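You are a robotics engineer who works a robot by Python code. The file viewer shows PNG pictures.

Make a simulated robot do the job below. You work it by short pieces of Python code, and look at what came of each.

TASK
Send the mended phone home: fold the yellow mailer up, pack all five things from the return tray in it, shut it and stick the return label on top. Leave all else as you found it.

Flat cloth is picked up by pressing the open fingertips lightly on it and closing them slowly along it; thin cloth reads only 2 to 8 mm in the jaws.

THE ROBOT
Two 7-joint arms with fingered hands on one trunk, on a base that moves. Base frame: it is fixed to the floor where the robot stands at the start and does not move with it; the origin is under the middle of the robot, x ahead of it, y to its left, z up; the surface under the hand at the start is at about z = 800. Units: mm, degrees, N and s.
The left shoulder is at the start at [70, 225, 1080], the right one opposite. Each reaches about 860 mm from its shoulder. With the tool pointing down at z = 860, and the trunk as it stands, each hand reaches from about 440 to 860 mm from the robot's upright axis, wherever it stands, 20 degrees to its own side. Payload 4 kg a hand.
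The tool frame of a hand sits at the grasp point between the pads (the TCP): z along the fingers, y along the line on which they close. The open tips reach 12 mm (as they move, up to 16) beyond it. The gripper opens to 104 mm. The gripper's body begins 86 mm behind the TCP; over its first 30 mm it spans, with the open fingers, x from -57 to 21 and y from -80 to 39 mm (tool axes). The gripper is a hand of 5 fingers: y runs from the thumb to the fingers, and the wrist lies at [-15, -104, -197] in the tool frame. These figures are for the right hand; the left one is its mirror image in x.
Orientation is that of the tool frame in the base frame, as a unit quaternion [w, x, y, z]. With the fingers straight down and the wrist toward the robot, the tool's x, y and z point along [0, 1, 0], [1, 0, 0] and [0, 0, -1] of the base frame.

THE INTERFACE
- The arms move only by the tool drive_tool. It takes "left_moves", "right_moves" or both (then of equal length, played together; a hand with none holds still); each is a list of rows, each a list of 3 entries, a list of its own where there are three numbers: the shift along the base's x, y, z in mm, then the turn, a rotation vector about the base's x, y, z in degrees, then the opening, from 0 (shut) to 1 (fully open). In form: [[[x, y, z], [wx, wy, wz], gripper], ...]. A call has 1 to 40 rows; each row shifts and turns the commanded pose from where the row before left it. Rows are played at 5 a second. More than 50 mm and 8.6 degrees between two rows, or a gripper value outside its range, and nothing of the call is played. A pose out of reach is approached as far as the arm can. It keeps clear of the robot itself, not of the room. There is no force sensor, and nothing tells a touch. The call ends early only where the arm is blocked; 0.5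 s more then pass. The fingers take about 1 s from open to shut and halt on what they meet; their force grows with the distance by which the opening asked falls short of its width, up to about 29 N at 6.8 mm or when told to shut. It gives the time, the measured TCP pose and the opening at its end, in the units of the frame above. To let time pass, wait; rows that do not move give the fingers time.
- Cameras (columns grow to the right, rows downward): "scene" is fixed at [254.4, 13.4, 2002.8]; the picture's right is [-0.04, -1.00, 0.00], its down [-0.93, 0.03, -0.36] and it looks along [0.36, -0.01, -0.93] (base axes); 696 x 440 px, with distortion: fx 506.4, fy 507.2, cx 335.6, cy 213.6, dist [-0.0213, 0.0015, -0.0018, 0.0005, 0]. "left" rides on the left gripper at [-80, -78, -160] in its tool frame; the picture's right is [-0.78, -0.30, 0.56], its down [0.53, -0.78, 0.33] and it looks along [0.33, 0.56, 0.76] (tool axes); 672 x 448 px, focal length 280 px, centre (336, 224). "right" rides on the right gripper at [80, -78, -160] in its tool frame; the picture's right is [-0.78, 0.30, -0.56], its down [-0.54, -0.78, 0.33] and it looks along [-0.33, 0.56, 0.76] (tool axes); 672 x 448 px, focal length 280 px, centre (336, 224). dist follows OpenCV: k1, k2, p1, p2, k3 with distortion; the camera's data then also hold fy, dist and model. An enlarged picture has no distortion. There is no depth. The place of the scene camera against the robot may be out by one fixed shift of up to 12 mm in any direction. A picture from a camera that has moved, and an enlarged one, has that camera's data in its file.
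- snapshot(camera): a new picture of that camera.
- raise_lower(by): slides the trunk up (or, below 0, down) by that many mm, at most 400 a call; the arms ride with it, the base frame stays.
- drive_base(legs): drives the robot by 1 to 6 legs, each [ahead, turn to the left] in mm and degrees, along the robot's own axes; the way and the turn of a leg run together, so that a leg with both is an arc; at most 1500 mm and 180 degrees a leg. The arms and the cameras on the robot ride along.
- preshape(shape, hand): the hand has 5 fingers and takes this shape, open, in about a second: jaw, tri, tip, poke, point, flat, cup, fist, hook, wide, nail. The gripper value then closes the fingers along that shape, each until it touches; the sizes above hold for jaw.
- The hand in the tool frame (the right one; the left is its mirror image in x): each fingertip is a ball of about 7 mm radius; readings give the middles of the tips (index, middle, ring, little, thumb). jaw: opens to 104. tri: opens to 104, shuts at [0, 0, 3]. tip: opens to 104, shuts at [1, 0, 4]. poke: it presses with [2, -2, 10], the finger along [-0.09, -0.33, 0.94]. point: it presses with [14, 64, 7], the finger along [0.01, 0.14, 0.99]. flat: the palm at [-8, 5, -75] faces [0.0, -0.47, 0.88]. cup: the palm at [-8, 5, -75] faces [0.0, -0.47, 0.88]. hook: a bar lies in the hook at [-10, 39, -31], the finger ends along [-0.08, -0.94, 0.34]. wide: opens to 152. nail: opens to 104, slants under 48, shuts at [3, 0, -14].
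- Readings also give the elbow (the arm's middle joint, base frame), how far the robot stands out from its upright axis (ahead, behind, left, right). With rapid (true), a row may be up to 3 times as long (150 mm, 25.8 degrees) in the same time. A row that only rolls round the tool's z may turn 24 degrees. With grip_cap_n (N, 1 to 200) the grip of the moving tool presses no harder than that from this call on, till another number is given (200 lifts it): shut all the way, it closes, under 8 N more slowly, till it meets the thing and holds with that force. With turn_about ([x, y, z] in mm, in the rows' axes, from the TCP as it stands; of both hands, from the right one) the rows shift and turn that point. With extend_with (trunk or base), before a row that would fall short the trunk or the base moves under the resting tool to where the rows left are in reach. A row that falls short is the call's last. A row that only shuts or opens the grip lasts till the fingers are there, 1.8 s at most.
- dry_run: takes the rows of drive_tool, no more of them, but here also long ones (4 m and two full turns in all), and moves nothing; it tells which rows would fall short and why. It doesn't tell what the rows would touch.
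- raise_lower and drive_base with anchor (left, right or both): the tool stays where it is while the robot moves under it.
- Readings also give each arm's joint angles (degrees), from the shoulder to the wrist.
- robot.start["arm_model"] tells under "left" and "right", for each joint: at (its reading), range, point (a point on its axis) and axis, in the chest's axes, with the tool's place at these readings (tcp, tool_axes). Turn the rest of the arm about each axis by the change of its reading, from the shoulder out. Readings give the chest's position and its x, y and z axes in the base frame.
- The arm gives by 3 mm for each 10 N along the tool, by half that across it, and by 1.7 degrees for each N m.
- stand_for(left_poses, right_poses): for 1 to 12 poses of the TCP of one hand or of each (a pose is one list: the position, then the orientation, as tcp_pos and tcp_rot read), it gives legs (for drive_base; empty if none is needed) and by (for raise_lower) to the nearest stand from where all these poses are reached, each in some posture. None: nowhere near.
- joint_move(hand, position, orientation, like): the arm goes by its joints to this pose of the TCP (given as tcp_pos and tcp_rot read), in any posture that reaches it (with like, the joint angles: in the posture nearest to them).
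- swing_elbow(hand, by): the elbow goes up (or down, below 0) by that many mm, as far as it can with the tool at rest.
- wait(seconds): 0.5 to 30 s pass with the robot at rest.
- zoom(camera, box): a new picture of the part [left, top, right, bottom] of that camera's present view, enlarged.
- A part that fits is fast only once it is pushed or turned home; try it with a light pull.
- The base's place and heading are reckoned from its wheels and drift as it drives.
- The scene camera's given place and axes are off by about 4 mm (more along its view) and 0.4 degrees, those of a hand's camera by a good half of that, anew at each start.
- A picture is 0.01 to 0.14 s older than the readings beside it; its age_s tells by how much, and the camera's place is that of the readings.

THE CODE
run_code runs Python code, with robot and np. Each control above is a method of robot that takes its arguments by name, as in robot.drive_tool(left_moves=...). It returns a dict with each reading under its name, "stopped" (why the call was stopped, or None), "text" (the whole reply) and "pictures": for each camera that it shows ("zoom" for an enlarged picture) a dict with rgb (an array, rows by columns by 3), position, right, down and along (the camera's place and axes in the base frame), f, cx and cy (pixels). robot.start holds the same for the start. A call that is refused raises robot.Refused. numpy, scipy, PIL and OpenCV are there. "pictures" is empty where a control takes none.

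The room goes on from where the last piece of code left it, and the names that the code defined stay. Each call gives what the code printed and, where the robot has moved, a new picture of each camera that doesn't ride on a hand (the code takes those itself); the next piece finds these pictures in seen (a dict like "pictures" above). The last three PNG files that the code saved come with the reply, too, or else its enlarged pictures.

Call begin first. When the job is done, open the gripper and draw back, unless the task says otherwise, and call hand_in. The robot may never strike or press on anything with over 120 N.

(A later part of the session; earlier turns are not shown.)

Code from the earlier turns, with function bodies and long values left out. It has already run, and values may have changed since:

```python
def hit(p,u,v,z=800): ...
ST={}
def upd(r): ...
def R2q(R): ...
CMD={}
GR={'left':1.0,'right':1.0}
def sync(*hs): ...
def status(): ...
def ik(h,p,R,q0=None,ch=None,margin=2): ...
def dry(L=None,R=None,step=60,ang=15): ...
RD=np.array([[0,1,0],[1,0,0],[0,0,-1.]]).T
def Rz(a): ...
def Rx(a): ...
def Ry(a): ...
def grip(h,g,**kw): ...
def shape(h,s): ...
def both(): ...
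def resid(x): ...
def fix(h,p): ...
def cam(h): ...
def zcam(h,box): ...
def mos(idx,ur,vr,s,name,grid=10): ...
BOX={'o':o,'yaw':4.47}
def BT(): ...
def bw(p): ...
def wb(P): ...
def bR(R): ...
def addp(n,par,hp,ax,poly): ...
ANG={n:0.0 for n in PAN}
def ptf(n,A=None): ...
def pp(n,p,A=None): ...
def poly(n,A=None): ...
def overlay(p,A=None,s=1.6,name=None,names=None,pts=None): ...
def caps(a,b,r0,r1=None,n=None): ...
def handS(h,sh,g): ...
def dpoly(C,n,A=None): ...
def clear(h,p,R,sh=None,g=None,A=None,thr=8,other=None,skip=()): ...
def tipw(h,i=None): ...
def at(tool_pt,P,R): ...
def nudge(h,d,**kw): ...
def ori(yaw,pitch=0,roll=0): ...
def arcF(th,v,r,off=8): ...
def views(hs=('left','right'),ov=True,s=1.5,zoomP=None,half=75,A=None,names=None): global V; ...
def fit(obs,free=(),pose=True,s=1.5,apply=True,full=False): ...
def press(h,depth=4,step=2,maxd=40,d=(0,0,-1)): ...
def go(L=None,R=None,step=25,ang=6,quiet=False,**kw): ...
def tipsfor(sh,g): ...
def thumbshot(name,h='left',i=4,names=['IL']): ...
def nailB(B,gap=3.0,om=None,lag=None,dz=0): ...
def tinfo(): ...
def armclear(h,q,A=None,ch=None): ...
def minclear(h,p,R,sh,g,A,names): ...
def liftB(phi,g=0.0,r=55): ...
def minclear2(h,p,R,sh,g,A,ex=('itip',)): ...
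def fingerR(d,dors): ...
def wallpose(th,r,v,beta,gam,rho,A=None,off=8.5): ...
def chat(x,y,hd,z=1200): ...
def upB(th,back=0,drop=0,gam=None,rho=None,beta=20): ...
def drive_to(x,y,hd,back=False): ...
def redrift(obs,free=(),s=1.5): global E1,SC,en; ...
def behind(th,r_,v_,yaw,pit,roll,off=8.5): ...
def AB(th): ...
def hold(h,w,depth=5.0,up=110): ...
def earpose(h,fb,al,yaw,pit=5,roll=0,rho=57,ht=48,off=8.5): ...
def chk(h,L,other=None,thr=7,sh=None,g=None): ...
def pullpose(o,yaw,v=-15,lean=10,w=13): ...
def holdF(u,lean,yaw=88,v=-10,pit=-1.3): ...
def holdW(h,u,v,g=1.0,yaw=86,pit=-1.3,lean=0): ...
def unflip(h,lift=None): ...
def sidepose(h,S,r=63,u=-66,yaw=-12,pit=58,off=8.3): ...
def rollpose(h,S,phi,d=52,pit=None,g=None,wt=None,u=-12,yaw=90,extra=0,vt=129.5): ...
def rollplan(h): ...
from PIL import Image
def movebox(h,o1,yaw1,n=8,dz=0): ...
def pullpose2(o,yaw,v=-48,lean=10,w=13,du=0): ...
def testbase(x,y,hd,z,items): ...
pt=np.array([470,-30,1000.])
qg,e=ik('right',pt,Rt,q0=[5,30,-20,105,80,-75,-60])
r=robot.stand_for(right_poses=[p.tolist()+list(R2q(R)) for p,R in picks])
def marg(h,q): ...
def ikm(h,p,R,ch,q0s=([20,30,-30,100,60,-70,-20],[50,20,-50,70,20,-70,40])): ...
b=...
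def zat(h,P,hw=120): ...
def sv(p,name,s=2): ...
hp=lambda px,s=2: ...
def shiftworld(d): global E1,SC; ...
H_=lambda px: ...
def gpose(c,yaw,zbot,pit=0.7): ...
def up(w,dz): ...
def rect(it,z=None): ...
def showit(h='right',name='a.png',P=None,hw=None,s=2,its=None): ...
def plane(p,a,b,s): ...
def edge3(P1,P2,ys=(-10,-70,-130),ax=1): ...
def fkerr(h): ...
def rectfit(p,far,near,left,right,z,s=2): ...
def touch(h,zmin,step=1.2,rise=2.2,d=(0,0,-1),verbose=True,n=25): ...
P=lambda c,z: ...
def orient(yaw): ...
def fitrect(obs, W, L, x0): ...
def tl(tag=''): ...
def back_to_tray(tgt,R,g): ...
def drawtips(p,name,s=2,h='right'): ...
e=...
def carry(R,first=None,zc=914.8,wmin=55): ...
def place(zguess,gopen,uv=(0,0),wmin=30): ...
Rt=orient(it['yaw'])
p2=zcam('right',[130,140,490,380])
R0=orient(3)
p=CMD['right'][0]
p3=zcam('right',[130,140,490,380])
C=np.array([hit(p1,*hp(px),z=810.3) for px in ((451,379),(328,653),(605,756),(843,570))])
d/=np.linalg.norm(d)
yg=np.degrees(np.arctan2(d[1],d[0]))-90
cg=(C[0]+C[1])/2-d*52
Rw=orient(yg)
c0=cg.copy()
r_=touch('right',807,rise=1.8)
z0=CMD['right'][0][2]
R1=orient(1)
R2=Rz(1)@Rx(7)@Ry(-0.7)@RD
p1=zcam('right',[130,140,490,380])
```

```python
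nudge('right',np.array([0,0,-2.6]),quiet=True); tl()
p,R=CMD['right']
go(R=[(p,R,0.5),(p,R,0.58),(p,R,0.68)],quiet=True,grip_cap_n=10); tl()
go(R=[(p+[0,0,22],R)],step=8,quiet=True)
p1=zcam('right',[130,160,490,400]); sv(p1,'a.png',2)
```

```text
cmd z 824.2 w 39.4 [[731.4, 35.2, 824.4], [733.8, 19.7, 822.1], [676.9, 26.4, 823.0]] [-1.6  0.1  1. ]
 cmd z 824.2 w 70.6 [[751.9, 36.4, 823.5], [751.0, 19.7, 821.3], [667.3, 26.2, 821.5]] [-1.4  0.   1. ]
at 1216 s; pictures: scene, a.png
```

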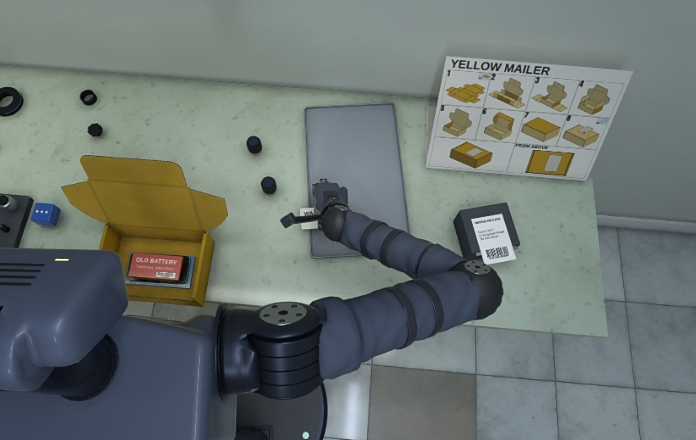

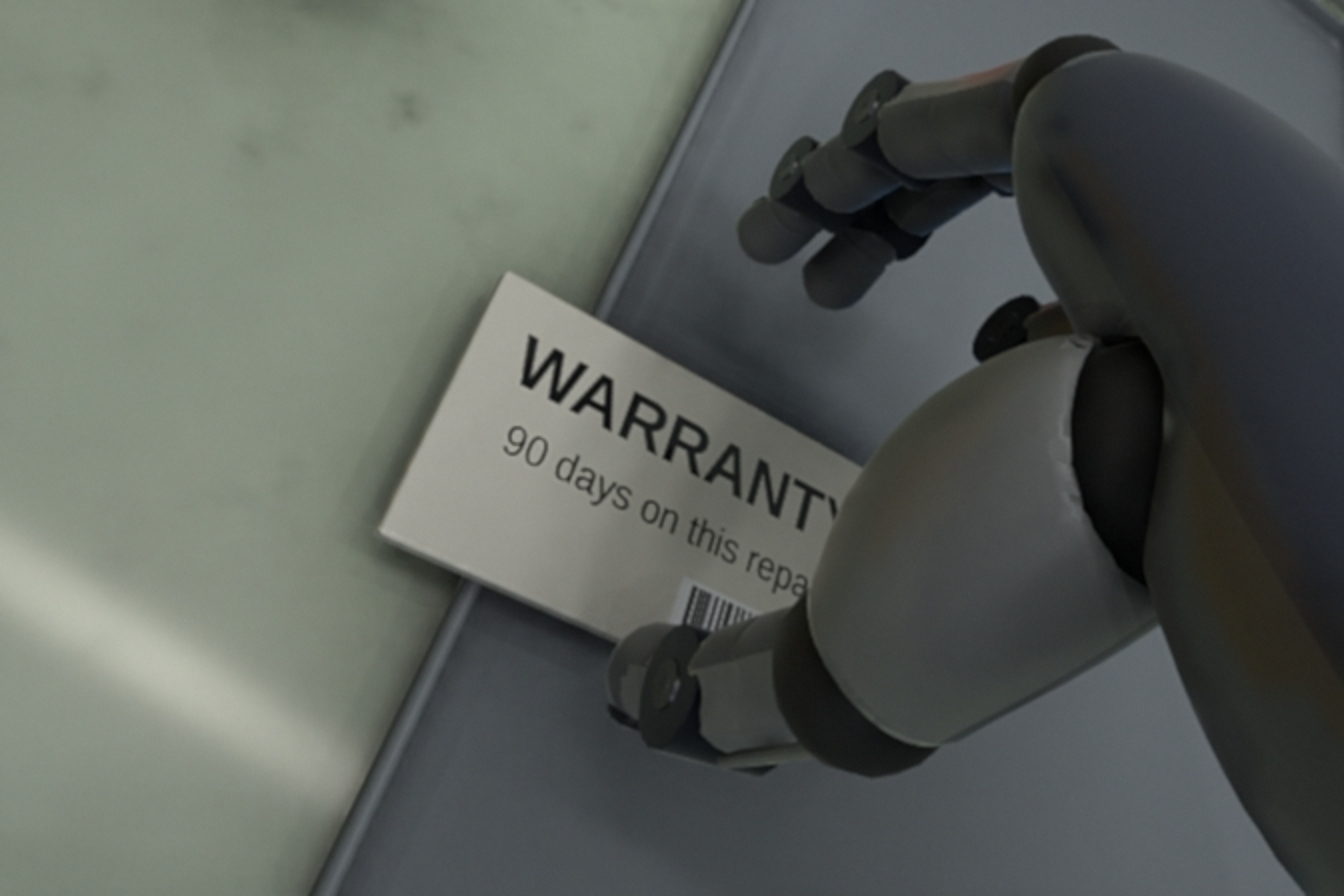

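```python
A_,B_=hit(p1,*hp((509,271)),z=823.6),hit(p1,*hp((380,530)),z=823.6); C_,D_=hit(p1,*hp((860,465)),z=813),hit(p1,*hp((615,641)),z=817.5)
print(A_.round(1),B_.round(1),C_.round(1),D_.round(1),np.linalg.norm(A_-B_))
d=(A_-C_)+(B_-D_); d[2]=0; d/=np.linalg.norm(d); yg=np.degrees(np.arctan2(d[1],d[0]))-90; cg=(A_+B_)/2-d*51.6; print(cg,yg)
R2=Rz(yg)@Rx(7)@Ry(-0.7)@RD; c0=cg+[1,-1,0]
go(R=[(P(c0,835),R2,0.66),(P(c0,820),R2)],step=8,quiet=True); tl()
r_=touch('right',808,rise=1.8); tl()
nudge('right',np.array([0,0,r_+0.2]),quiet=True); tl()
grip('right',0,grip_cap_n=8); tl('shut')
upd(robot.wait(seconds=1.0)); tl('wait')
p0=zcam('right',[130,140,490,380])
for dz in (3,4):
    nudge('right',np.array([0,0,float(dz)]),quiet=True); tl('up')
p2=zcam('right',[130,140,490,380])
Image.fromarray(np.vstack([p0['rgb'],p2['rgb']])).resize((1008,1344)).save('a.png')
```

```text
[723.5  77.  823.6] [669.3  74.2 823.6] [729.8 -13.7 813. ] [671.1  26.6 817.5] 54.22815224095071
[699.4  24.1 823.6] 3.342267769342982
 cmd z 820.0 w 69.0 [[742.4, 34.1, 819.3], [742.5, 16.8, 817.1], [658.3, 20.8, 817.7]] [-0.8  0.2  1.4]
touch [(820.0, 1.4), (818.8, 1.1), (817.6, 1.1), (816.4, 0.7), (815.2, 1.7), (814.0, 3.3)] tips [[743.3, 36.4, 815.6], [744.3, 18.3, 813.7], [659.2, 22.9, 813.6]]
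 cmd z 814.0 w 69.1 [[743.3, 36.4, 815.6], [744.3, 18.3, 813.7], [659.2, 22.9, 813.6]] [-1.7  0.9  3.1]
 cmd z 816.2 w 69.1 [[743.1, 36.0, 815.9], [744.1, 17.9, 814.1], [659.0, 22.5, 814.2]] [-1.6  0.7  1.4]
shut cmd z 816.2 w 52.3 [[730.7, 32.4, 815.4], [733.0, 15.5, 812.5], [664.7, 19.2, 813.3]] [-0.8  0.7  2. ]
wait cmd z 816.2 w 51.0 [[730.8, 32.3, 815.2], [732.7, 14.1, 812.9], [664.8, 19.1, 813.1]] [-0.9 -0.3  1.4]
up cmd z 819.2 w 50.5 [[729.9, 35.4, 816.5], [731.8, 17.2, 814.2], [663.9, 22.2, 814.4]] [-0.4 -0.1  1.6]
up cmd z 823.2 w 50.5 [[730.5, 35.2, 822.1], [732.4, 17.0, 819.8], [664.5, 22.0, 820.0]] [-1.1  0.3  1.3]
at 1227 s; pictures: scene, a.png
```

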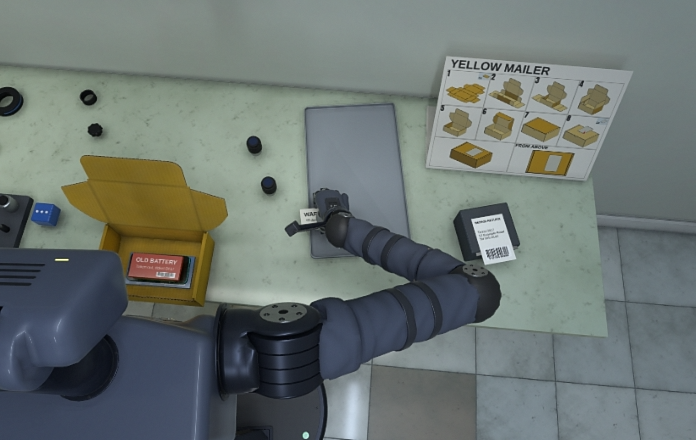

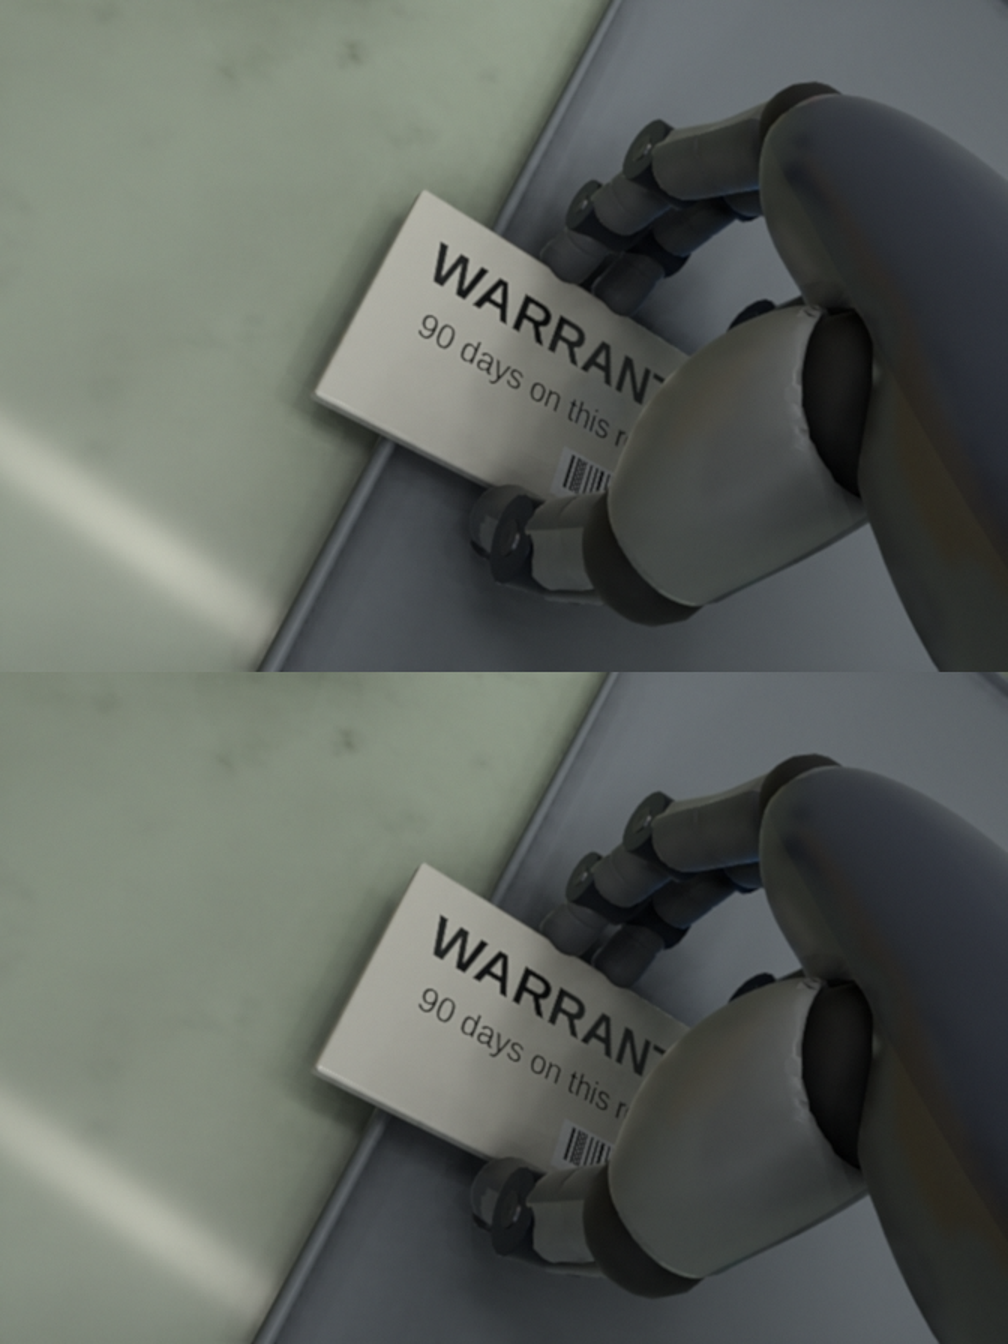

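```python
R0=orient(3)
go(R=[(np.array([700,0,828.]),R2),(np.array([720,-60,824.]),R0),(np.array([720,-60,820.]),R0)],step=8,ang=2,quiet=True); tl()
p=CMD['right'][0]; w0_=ST['right_width']
for k in range(2):
    go(R=[(p+[0,25,3],R0),(p+[0,-20,3],R0),(p+[20,0,12],R0),(p+[20,0,1],R0),(p+[20,0,12],R0),(p,R0)],step=25,quiet=True); tl()
upd(robot.wait(seconds=4)); tl()
if ST['right_width']>47:
    carry(R0,zc=905,wmin=45)
    if ST['right_width']>45: place(846.5,0.7,uv=(1,-1))
```

```text
cmd z 820.0 w 50.4 [[750.8, -50.1, 816.5], [751.5, -66.3, 816.9], [686.1, -61.6, 816.4]] [-0.6 -0.5  0. ]
 cmd z 820.0 w 50.4 [[749.7, -50.6, 819.6], [750.4, -66.8, 819.9], [685.0, -62.1, 819.5]] [-2.   0.5  3. ]
 cmd z 820.0 w 50.4 [[749.6, -50.3, 818.5], [750.3, -66.5, 818.8], [684.9, -61.8, 818.2]] [-1.5  0.1  1.3]
 cmd z 820.0 w 50.4 [[749.4, -50.2, 818.4], [750.1, -66.4, 818.8], [684.7, -62.7, 819.7]] [-1.3 -0.8  1.4]
 cmd z 905.0 w 50.2 [[620.6, 423.6, 900.7], [618.6, 405.5, 900.5], [553.3, 423.5, 900.0]] [-0.5 -1.8  0.7]
 cmd z 854.5 w 50.2 [[620.4, 421.4, 849.7], [618.4, 403.3, 849.5], [553.1, 421.3, 849.0]] [-0.7 -1.5  0.4]
touch [(854.5, -0.5), (853.3, 0.1), (852.1, -0.8), (850.9, -0.2), (849.7, 1.2), (848.5, 2.0)] tips [[621.8, 423.2, 846.1], [619.0, 405.2, 846.9], [554.6, 423.4, 846.7]]
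 cmd z 848.5 w 50.4 [[621.8, 423.2, 846.1], [619.0, 405.2, 846.9], [554.6, 423.4, 846.7]] [ 0.1 -0.9  2. ]
 cmd z 850.3 w 72.7 [[632.9, 421.3, 847.3], [632.2, 401.8, 847.9], [546.1, 423.1, 847.7]] [ 1.6 -1.3  1. ]
at 1262 s; pictures: scene, right.png
```

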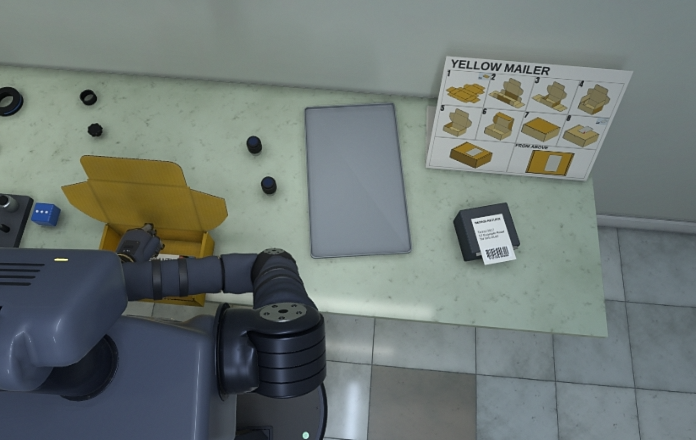

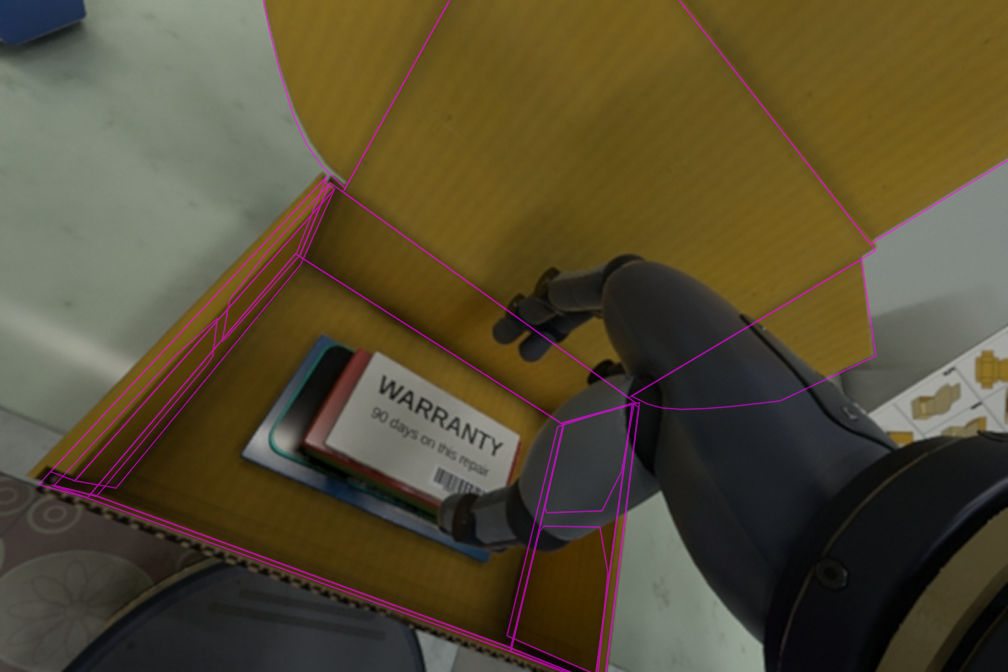

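```python
go(R=[(bw([-10,-215,125]),orient(10)),(np.array([640,20,960.]),orient(50)),(np.array([620,0,1020.]),orient(70))],step=22,quiet=True)
shape('right','jaw')
r=upd(robot.drive_base(legs=[[-320.,0.]])); sync(); print(r['stopped']); status()
b=ST['robot x, y, heading']
pt=np.array([b[0]+400,b[1]+260,1020.]); Rt=Rz(-70)@RD
qg,e=ik('left',pt,Rt,q0=[35,40,-40,110,80,-85,-40]); print(qg.round(),e)
try:
    upd(robot.joint_move(hand='left',position=pt.tolist(),orientation=R2q(Rt),like=qg.tolist())); sync()
except robot.Refused as e: print('refused',e)
status()
```

```text
TEXT ['right hand out of reach, approached as far as the arm can: row 10 (row 10: joint 4 at its end (1 is at the shoulder); short by 3.0 mm and 0.0 degrees)']
STOPPED None
left p [ 382.8  761.5 1041. ] err [-0.6 -1.4  0.7] rot err [0. 0. 0.] w 96.2 jaw q [  54.9  143.  -101.9  123.8  148.1  -49.7 -110.7] elb [ 127.8  738.7 1445.6]
right p [551.6 208.3 928.5] err [-68.4 208.3 -91.5] rot err [  0.4  -0.3 -60.2] w 72.8 tri q [ 35.7  41.  -92.9 143.8  -4.  -96.6  83.2] elb [ 481.  -128.  1088.3]
t 1266.3 stopped None base [262.6, 300.1, -0.6] chest [264.0, 297.6, 1304.0]
Traceback (most recent call last):
  File "code189", line 1, in <module>
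    go(R=[(bw([-10,-215,125]),orient(10)),(np.array([640,20,960.]),orient(50)),(np.array([620,0,1020.]),orient(70))],step=22,quiet=True)
    ~~^^^^^^^^^^^^^^^^^^^^^^^^^^^^^^^^^^^^^^^^^^^^^^^^^^^^^^^^^^^^^^^^^^^^^^^^^^^^^^^^^^^^^^^^^^^^^^^^^^^^^^^^^^^^^^^^^^^^^^^^^^^^^^^^^^
  File "code27", line 12, in go
    print('STOPPED',r['stopped']); status(); sync(*rows.keys()); raise RuntimeError('stopped')
                                                                 ^^^^^^^^^^^^^^^^^^^^^^^^^^^^^
RuntimeError: stopped
at 1266 s; pictures: scene
```

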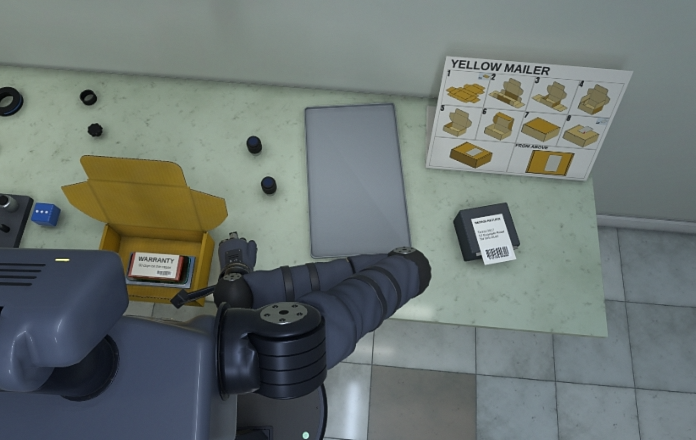

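```python
go(R=[(np.array([610,150,915.]),orient(15)),(np.array([690,20,930.]),orient(40)),(np.array([690,0,1020.]),orient(70))],step=22,quiet=True)
shape('right','jaw')
r=upd(robot.drive_base(legs=[[-320.,0.]])); sync(); print(r['stopped']); status()
b=ST['robot x, y, heading']
pt=np.array([b[0]+400,b[1]+300,1020.]); Rt=Rz(-70)@RD
qg,e=ik('left',pt,Rt,q0=[35,40,-40,110,80,-85,-40]); print(qg.round(),e)
try:
    upd(robot.joint_move(hand='left',position=pt.tolist(),orientation=R2q(Rt),like=qg.tolist())); sync()
except robot.Refused as e: print('refused',e)
status()
```

```text
None
left p [  64.   766.4 1040.5] err [0. 0. 0.] rot err [0. 0. 0.] w 96.2 jaw q [  55.   142.8 -102.1  123.7  148.1  -49.5 -110.8] elb [-191.6  742.7 1443. ]
right p [ 367.     5.5 1018.3] err [0. 0. 0.] rot err [0. 0. 0.] w 96.9 jaw q [ 73.2  80.1 -87.8 112.7 109.8 -50.1 -49.8] elb [  82.5 -245.  1282. ]
t 1275.8 stopped None base [-57.1, 301.2, -0.5] chest [-59.4, 302.1, 1304.5]
[  2.  56.   4. 117.  88. -84. -44.] 0.0037322081200686333
left p [ 342.9  601.3 1019.3] err [0. 0. 0.] rot err [0. 0. 0.] w 96.2 jaw q [  1.7  56.3   3.8 117.6  87.9 -83.1 -44.2] elb [  38.7  802.7 1119.5]
right p [ 366.7    5.5 1018.2] err [0. 0. 0.] rot err [0. 0. 0.] w 96.9 jaw q [ 71.7  80.1 -86.1 112.7 109.6 -50.5 -49.6] elb [  76.8 -246.6 1280.3]
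t 1279.6 stopped None base [-57.1, 301.2, -0.5] chest [-58.7, 303.4, 1304.5]
at 1280 s; pictures: scene
```

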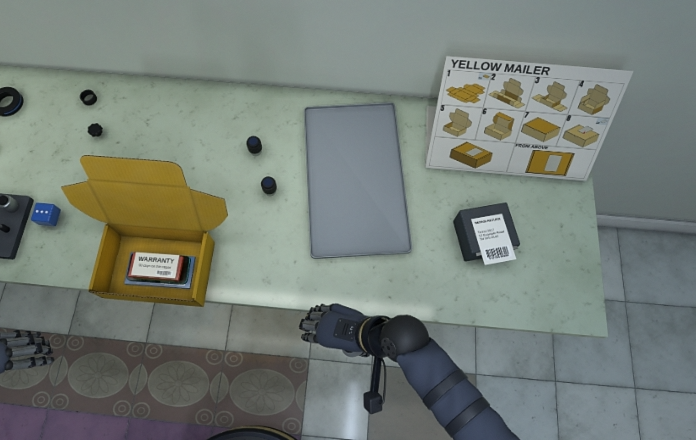

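```python
z=robot.zoom(camera='scene',box=[420,50,640,189])['pictures']['zoom']; sv(z,'a.png',2)
views(hs=(),zoomP=bw([50,0,100]),half=82)
sv(V['scene'],'b.png',2)
```

```text
at 1282 s; pictures: a.png, scene.png, b.png
```

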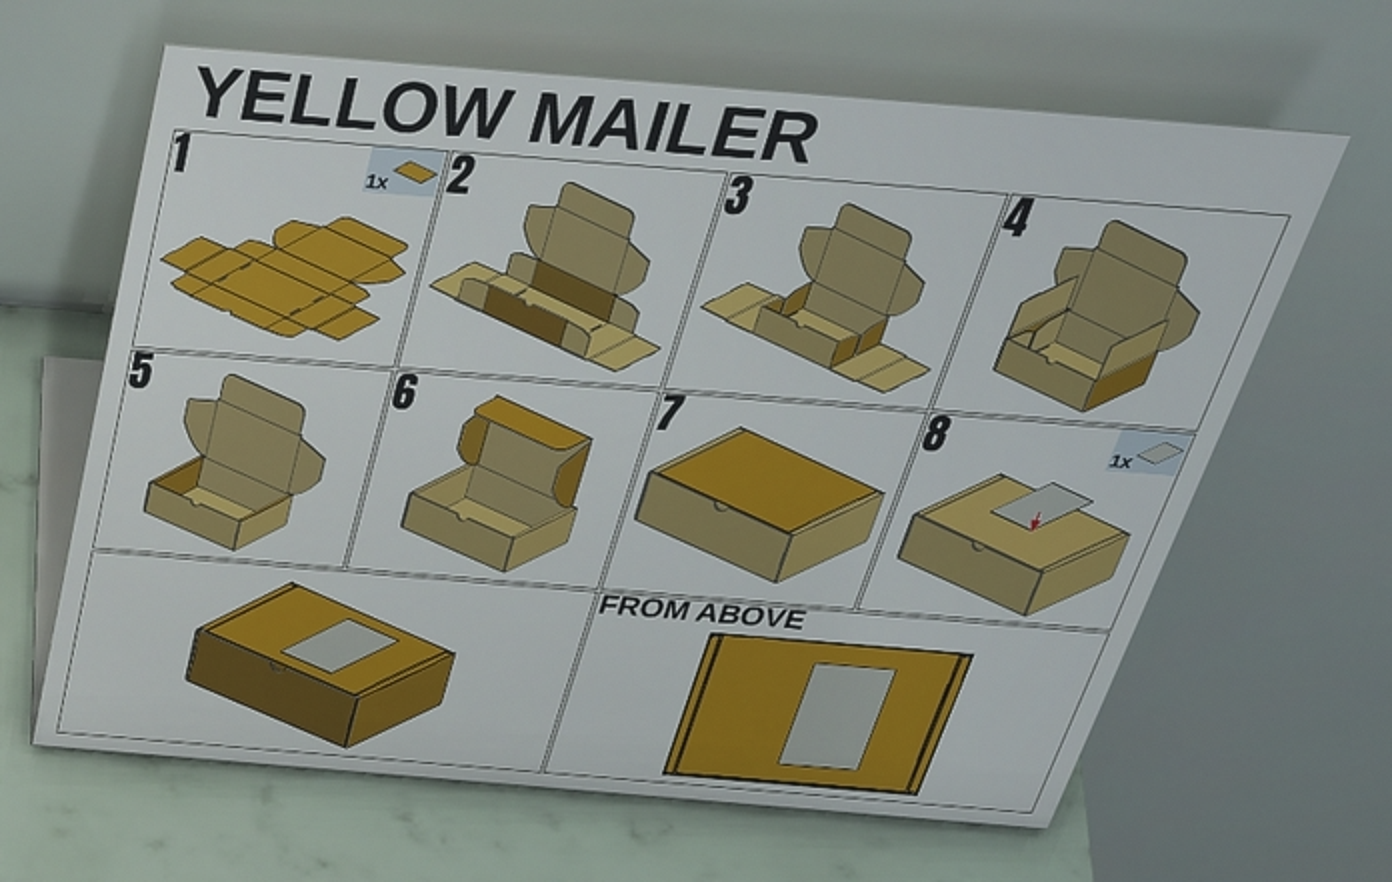

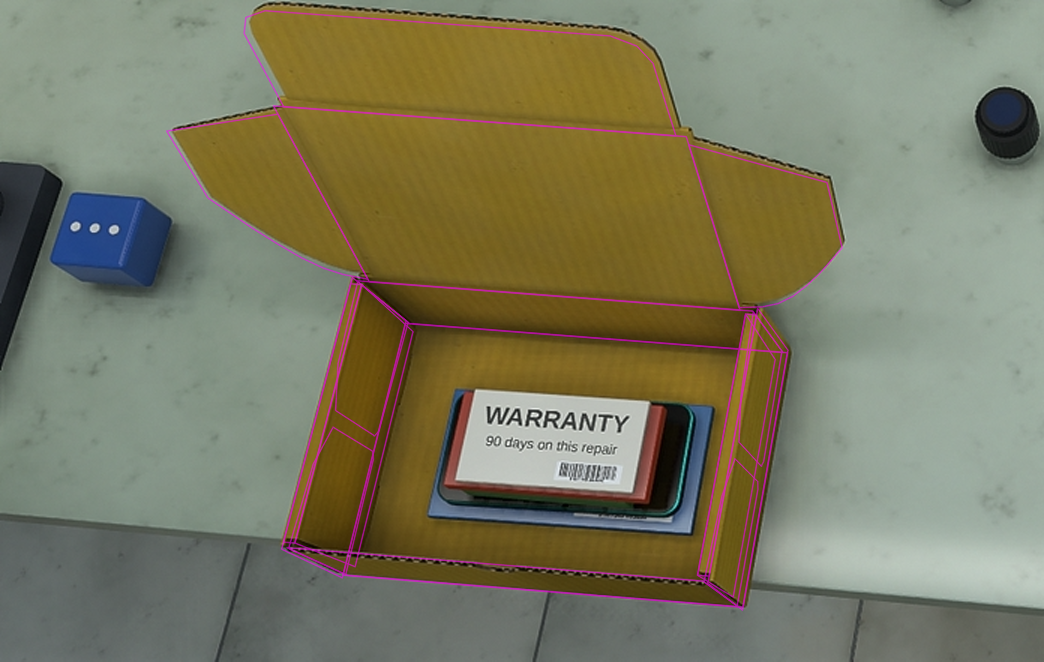

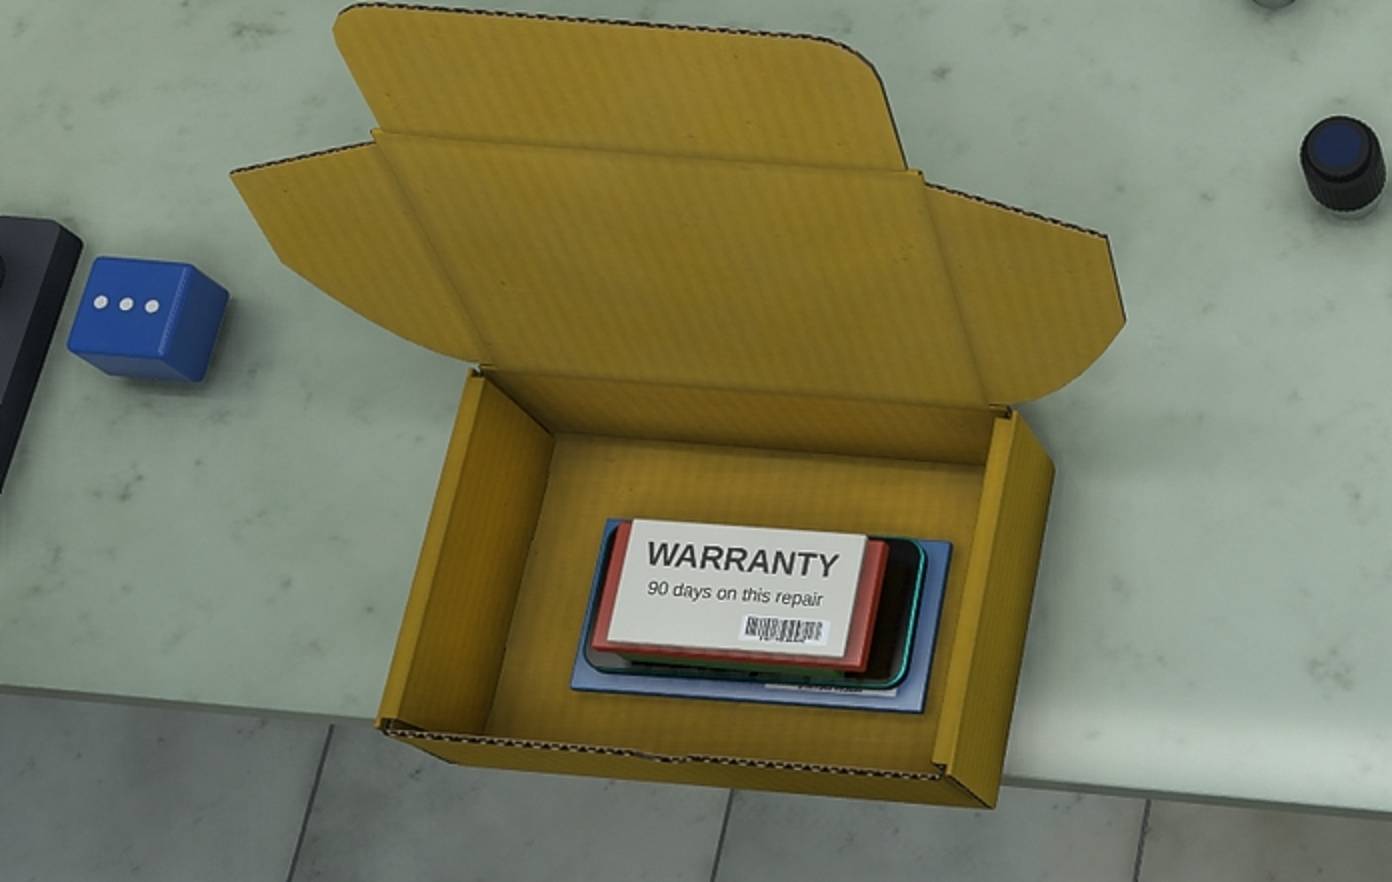

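```python
fit([('scene','base',(-80.5,121.5),(455,763)),('scene','base',(-80.5,-121.5),(995,808)),('scene','base',(80.5,-121.5),(1055,467)),('scene','lid',(312.5,110),(372,131)),('scene','lid',(312.5,-110),(921,173)),
     ('scene','WL',(283,180),(230,175)),('scene','WR',(283,-180),(1106,237)),('scene','WR',(226,-180),(1126,320)),('scene','WL',(226,180),(283,265)),('scene','T',((386,87),(386,-87)),(600,22))],free=('lid','T','WL','WR'),s=2)
go(R=[(np.array([300,20,1030.]),Rz(70)@RD)],L=[(np.array([300,600,1030.]),Rz(-70)@RD)],quiet=True)
upd(robot.raise_lower(by=80)); sync()
drive_to(186,470,-7); status()
views(zoomP=bw([50,0,100]),half=82)
```

```text
box [588.8 418.8 802.8] -7.35 shift [ 1.6 -1.3 -0.3] {'lid': np.float64(-18.0), 'T': np.float64(0.7), 'WL': np.float64(2.5), 'WR': np.float64(-1.0)} res [0.7, 0.6, 0.9, 0.1, 0.4, 1.8, 1.3, 1.6, 1.5, 0.0]
[[  0.  35.]
 [296.   0.]
 [  0. -42.]]
None [195.1, 481.6, -6.1]
left p [ 582.3  740.5 1113.5] err [0. 0. 0.] rot err [0. 0. 0.] w 96.2 jaw q [ -9.6  57.4  14.8 125.5  90.3 -83.9 -42.7] elb [ 310.3  975.  1212.2]
right p [ 522.   164.  1111.6] err [0. 0. 0.] rot err [0. 0. 0.] w 96.9 jaw q [ 76.8  89.4 -92.4 127.1 105.4 -48.  -43.9] elb [ 226.9  -80.7 1376.9]
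t 1293.2 stopped None base [195.1, 481.6, -6.1] chest [194.3, 479.2, 1383.6]
at 1294 s; pictures: scene, left.png, right.png, scene.png
```

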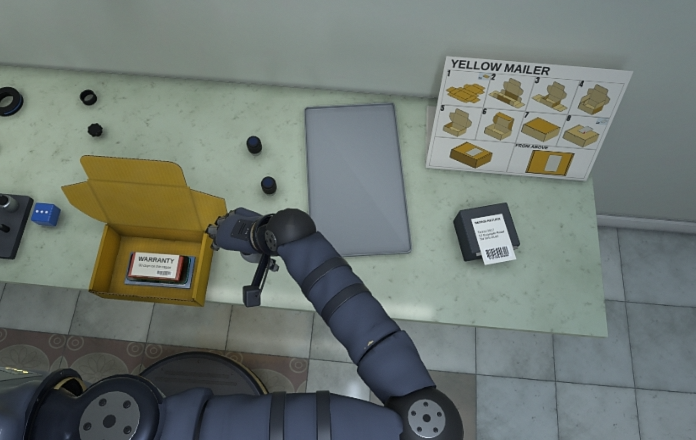

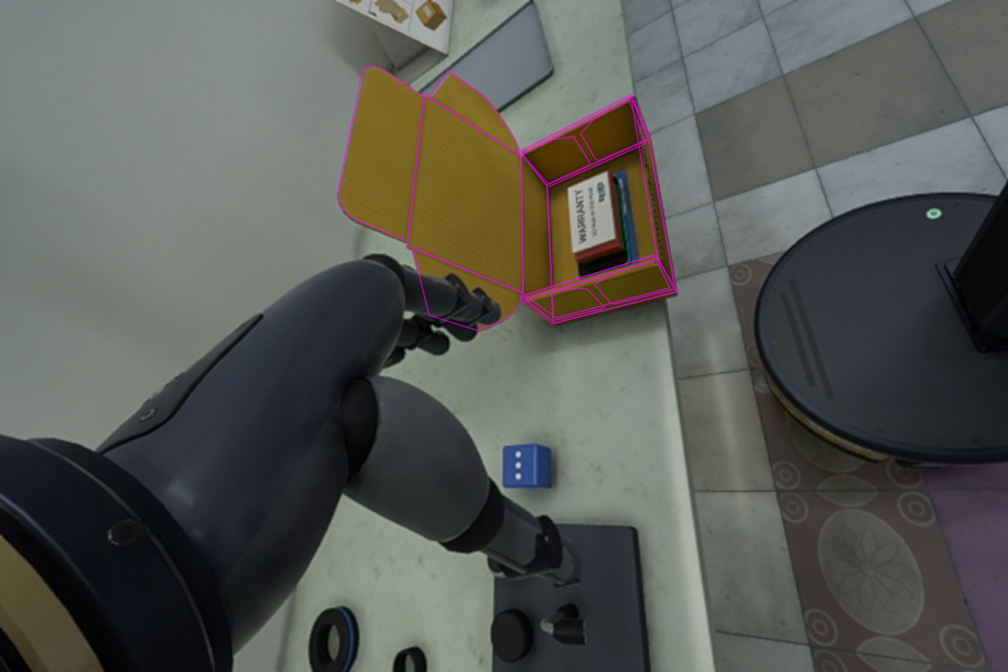

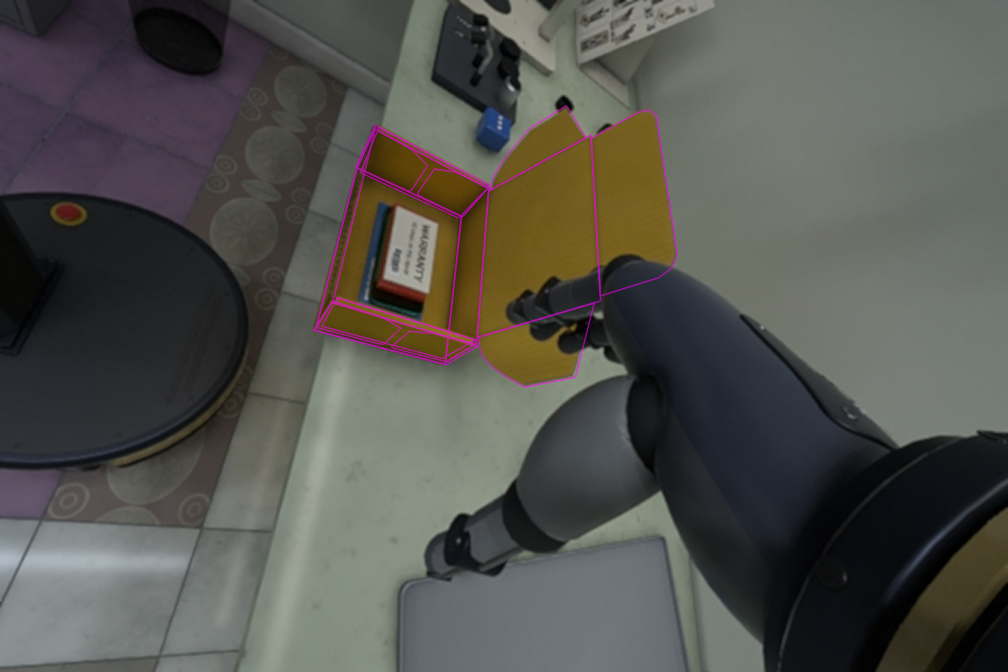

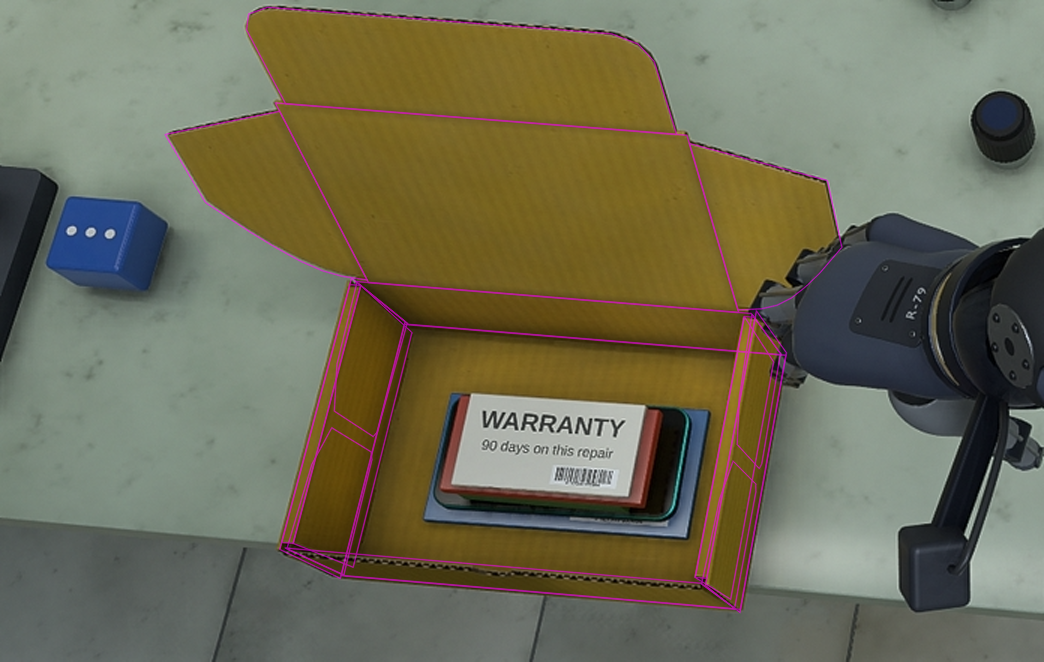

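```python
try: upd(robot.swing_elbow(hand='right',by=-170)); sync()
except robot.Refused as e: print(e)
status()
def wallpinch(h,w=52,u=-12):
    s=1 if h=='left' else -1
    return (bw([u,s*116.5,w]),ori(-s*90,0))
WL_=[wallpinch('left',150)+(0.35,),wallpinch('left')+(0.35,)]; WR_=[wallpinch('right',150)+(0.35,),wallpinch('right')+(0.35,)]
chk('left',[(w,ANG) for w in WL_],thr=8,sh='jaw'); chk('right',[(w,ANG) for w in WR_],thr=8,sh='jaw')
dry(L=WL_,R=WR_)
```

```text
left p [ 582.2  740.8 1113.5] err [0. 0. 0.] rot err [0. 0. 0.] w 96.2 jaw q [ -9.7  57.5  14.8 125.5  90.3 -83.8 -42.7] elb [ 310.3  975.  1212.2]
right p [ 522.   164.2 1109.4] err [0. 0. 0.] rot err [0. 0. 0.] w 96.8 jaw q [ -6.   59.6   7.9 127.1  89.2 -79.7 -39.5] elb [ 211.6  -35.7 1217.7]
t 1299.7 stopped None base [195.0, 481.6, -6.1] chest [194.2, 479.7, 1383.6]
[592. 536. 953.] [ 11.  26. -28. 108.  60. -83. -56.] e 0 [] arm 142
[592. 536. 855.] [  8.  23. -30.  92.  58. -72. -69.] e 0 [] arm 81
[562. 305. 953.] [ 10.  33. -27. 109.  65. -79. -56.] e 0 [] arm 145
[562. 305. 855.] [  7.  29. -30.  94.  63. -69. -69.] e 0 [] arm 85
7 every row is in reach
left fingertips at the last pose, as now bent (base frame): [[578.0, 479.0, 850.0], [594.0, 476.0, 849.0], [611.0, 474.0, 852.0], [627.0, 475.0, 871.0], [599.0, 595.0, 852.0]]
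right fingertips at the last pose, as now bent (base frame): [[564.0, 362.0, 853.0], [581.0, 361.0, 852.0], [598.0, 360.0, 855.0], [612.0, 355.0, 875.0], [555.0, 246.0, 855.0]]
at 1300 s; pictures: scene
```

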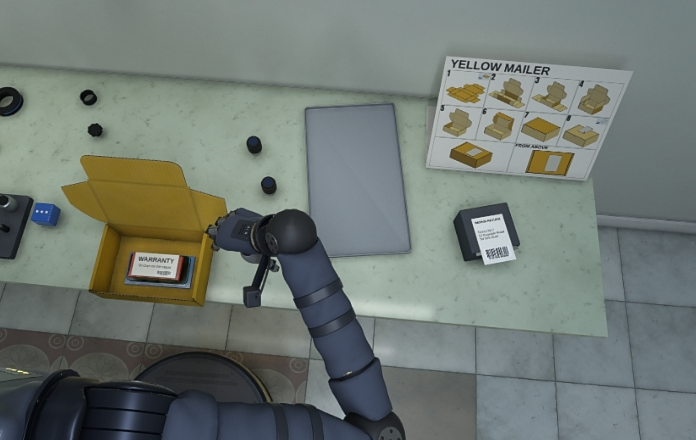

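```python
go(L=WL_,R=WR_,step=18,quiet=True)
r=upd(robot.drive_tool(left_moves=[[[0,0,0],[0,0,0],0.0]],right_moves=[[[0,0,0],[0,0,0],0.0]],grip_cap_n=6)); GR['left']=GR['right']=0.0
status()
dv=Rz(BOX['yaw'])@np.array([48.,0,0])
go(L=[(CMD['left'][0]+dv,CMD['left'][1])],R=[(CMD['right'][0]+dv,CMD['right'][1])],step=5)
BOX['o']=BOX['o']+dv
pl_,pr_=CMD['left'],CMD['right']
go(L=[pl_+(0.2,),pl_+(0.35,),up(pl_,45)],R=[pr_+(0.2,),pr_+(0.35,),up(pr_,45)],step=12,quiet=True,grip_cap_n=200)
go(L=[(bw([-50,190,200]),pl_[1])],R=[(bw([-50,-190,200]),pr_[1])],step=20,quiet=True)
views(zoomP=bw([50,0,100]),half=82)
```

```text
left p [591.5 534.2 853.8] err [-0.3 -1.7 -1. ] rot err [ 0.2 -0.  -0.1] w 7.3 jaw q [ 11.2  26.8 -36.6  92.3  61.4 -67.8 -65.7] elb [ 374.7  825.8 1095.1]
right p [562.6 306.1 857. ] err [0.6 1.3 2.2] rot err [-0.  -0.3  0.5] w 2.7 jaw q [  9.   31.4 -34.2  94.2  64.8 -66.5 -67. ] elb [ 283.9   81.6 1100.6]
t 1309.1 stopped None base [195.1, 481.6, -6.0] chest [194.5, 479.7, 1383.5]
left p [637.3 529.2 854.5] err [-2.1 -0.6 -0.3] rot err [ 0.2  0.1 -0.1] w 5.8 jaw q [ 18.3  23.3 -36.7  82.5  63.8 -69.3 -69.5] elb [ 413.4  799.3 1098.9]
right p [612.  299.8 856.8] err [2.4 1.1 2. ] rot err [ 0.1 -0.4  0.5] w 2.7 jaw q [ 16.5  27.8 -34.6  84.4  66.9 -68.5 -70.8] elb [ 321.    94.1 1102.7]
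t 1311.5 stopped None base [195.1, 481.6, -6.0] chest [194.2, 479.7, 1383.5]
at 1316 s; pictures: scene, left.png, right.png, scene.png
```

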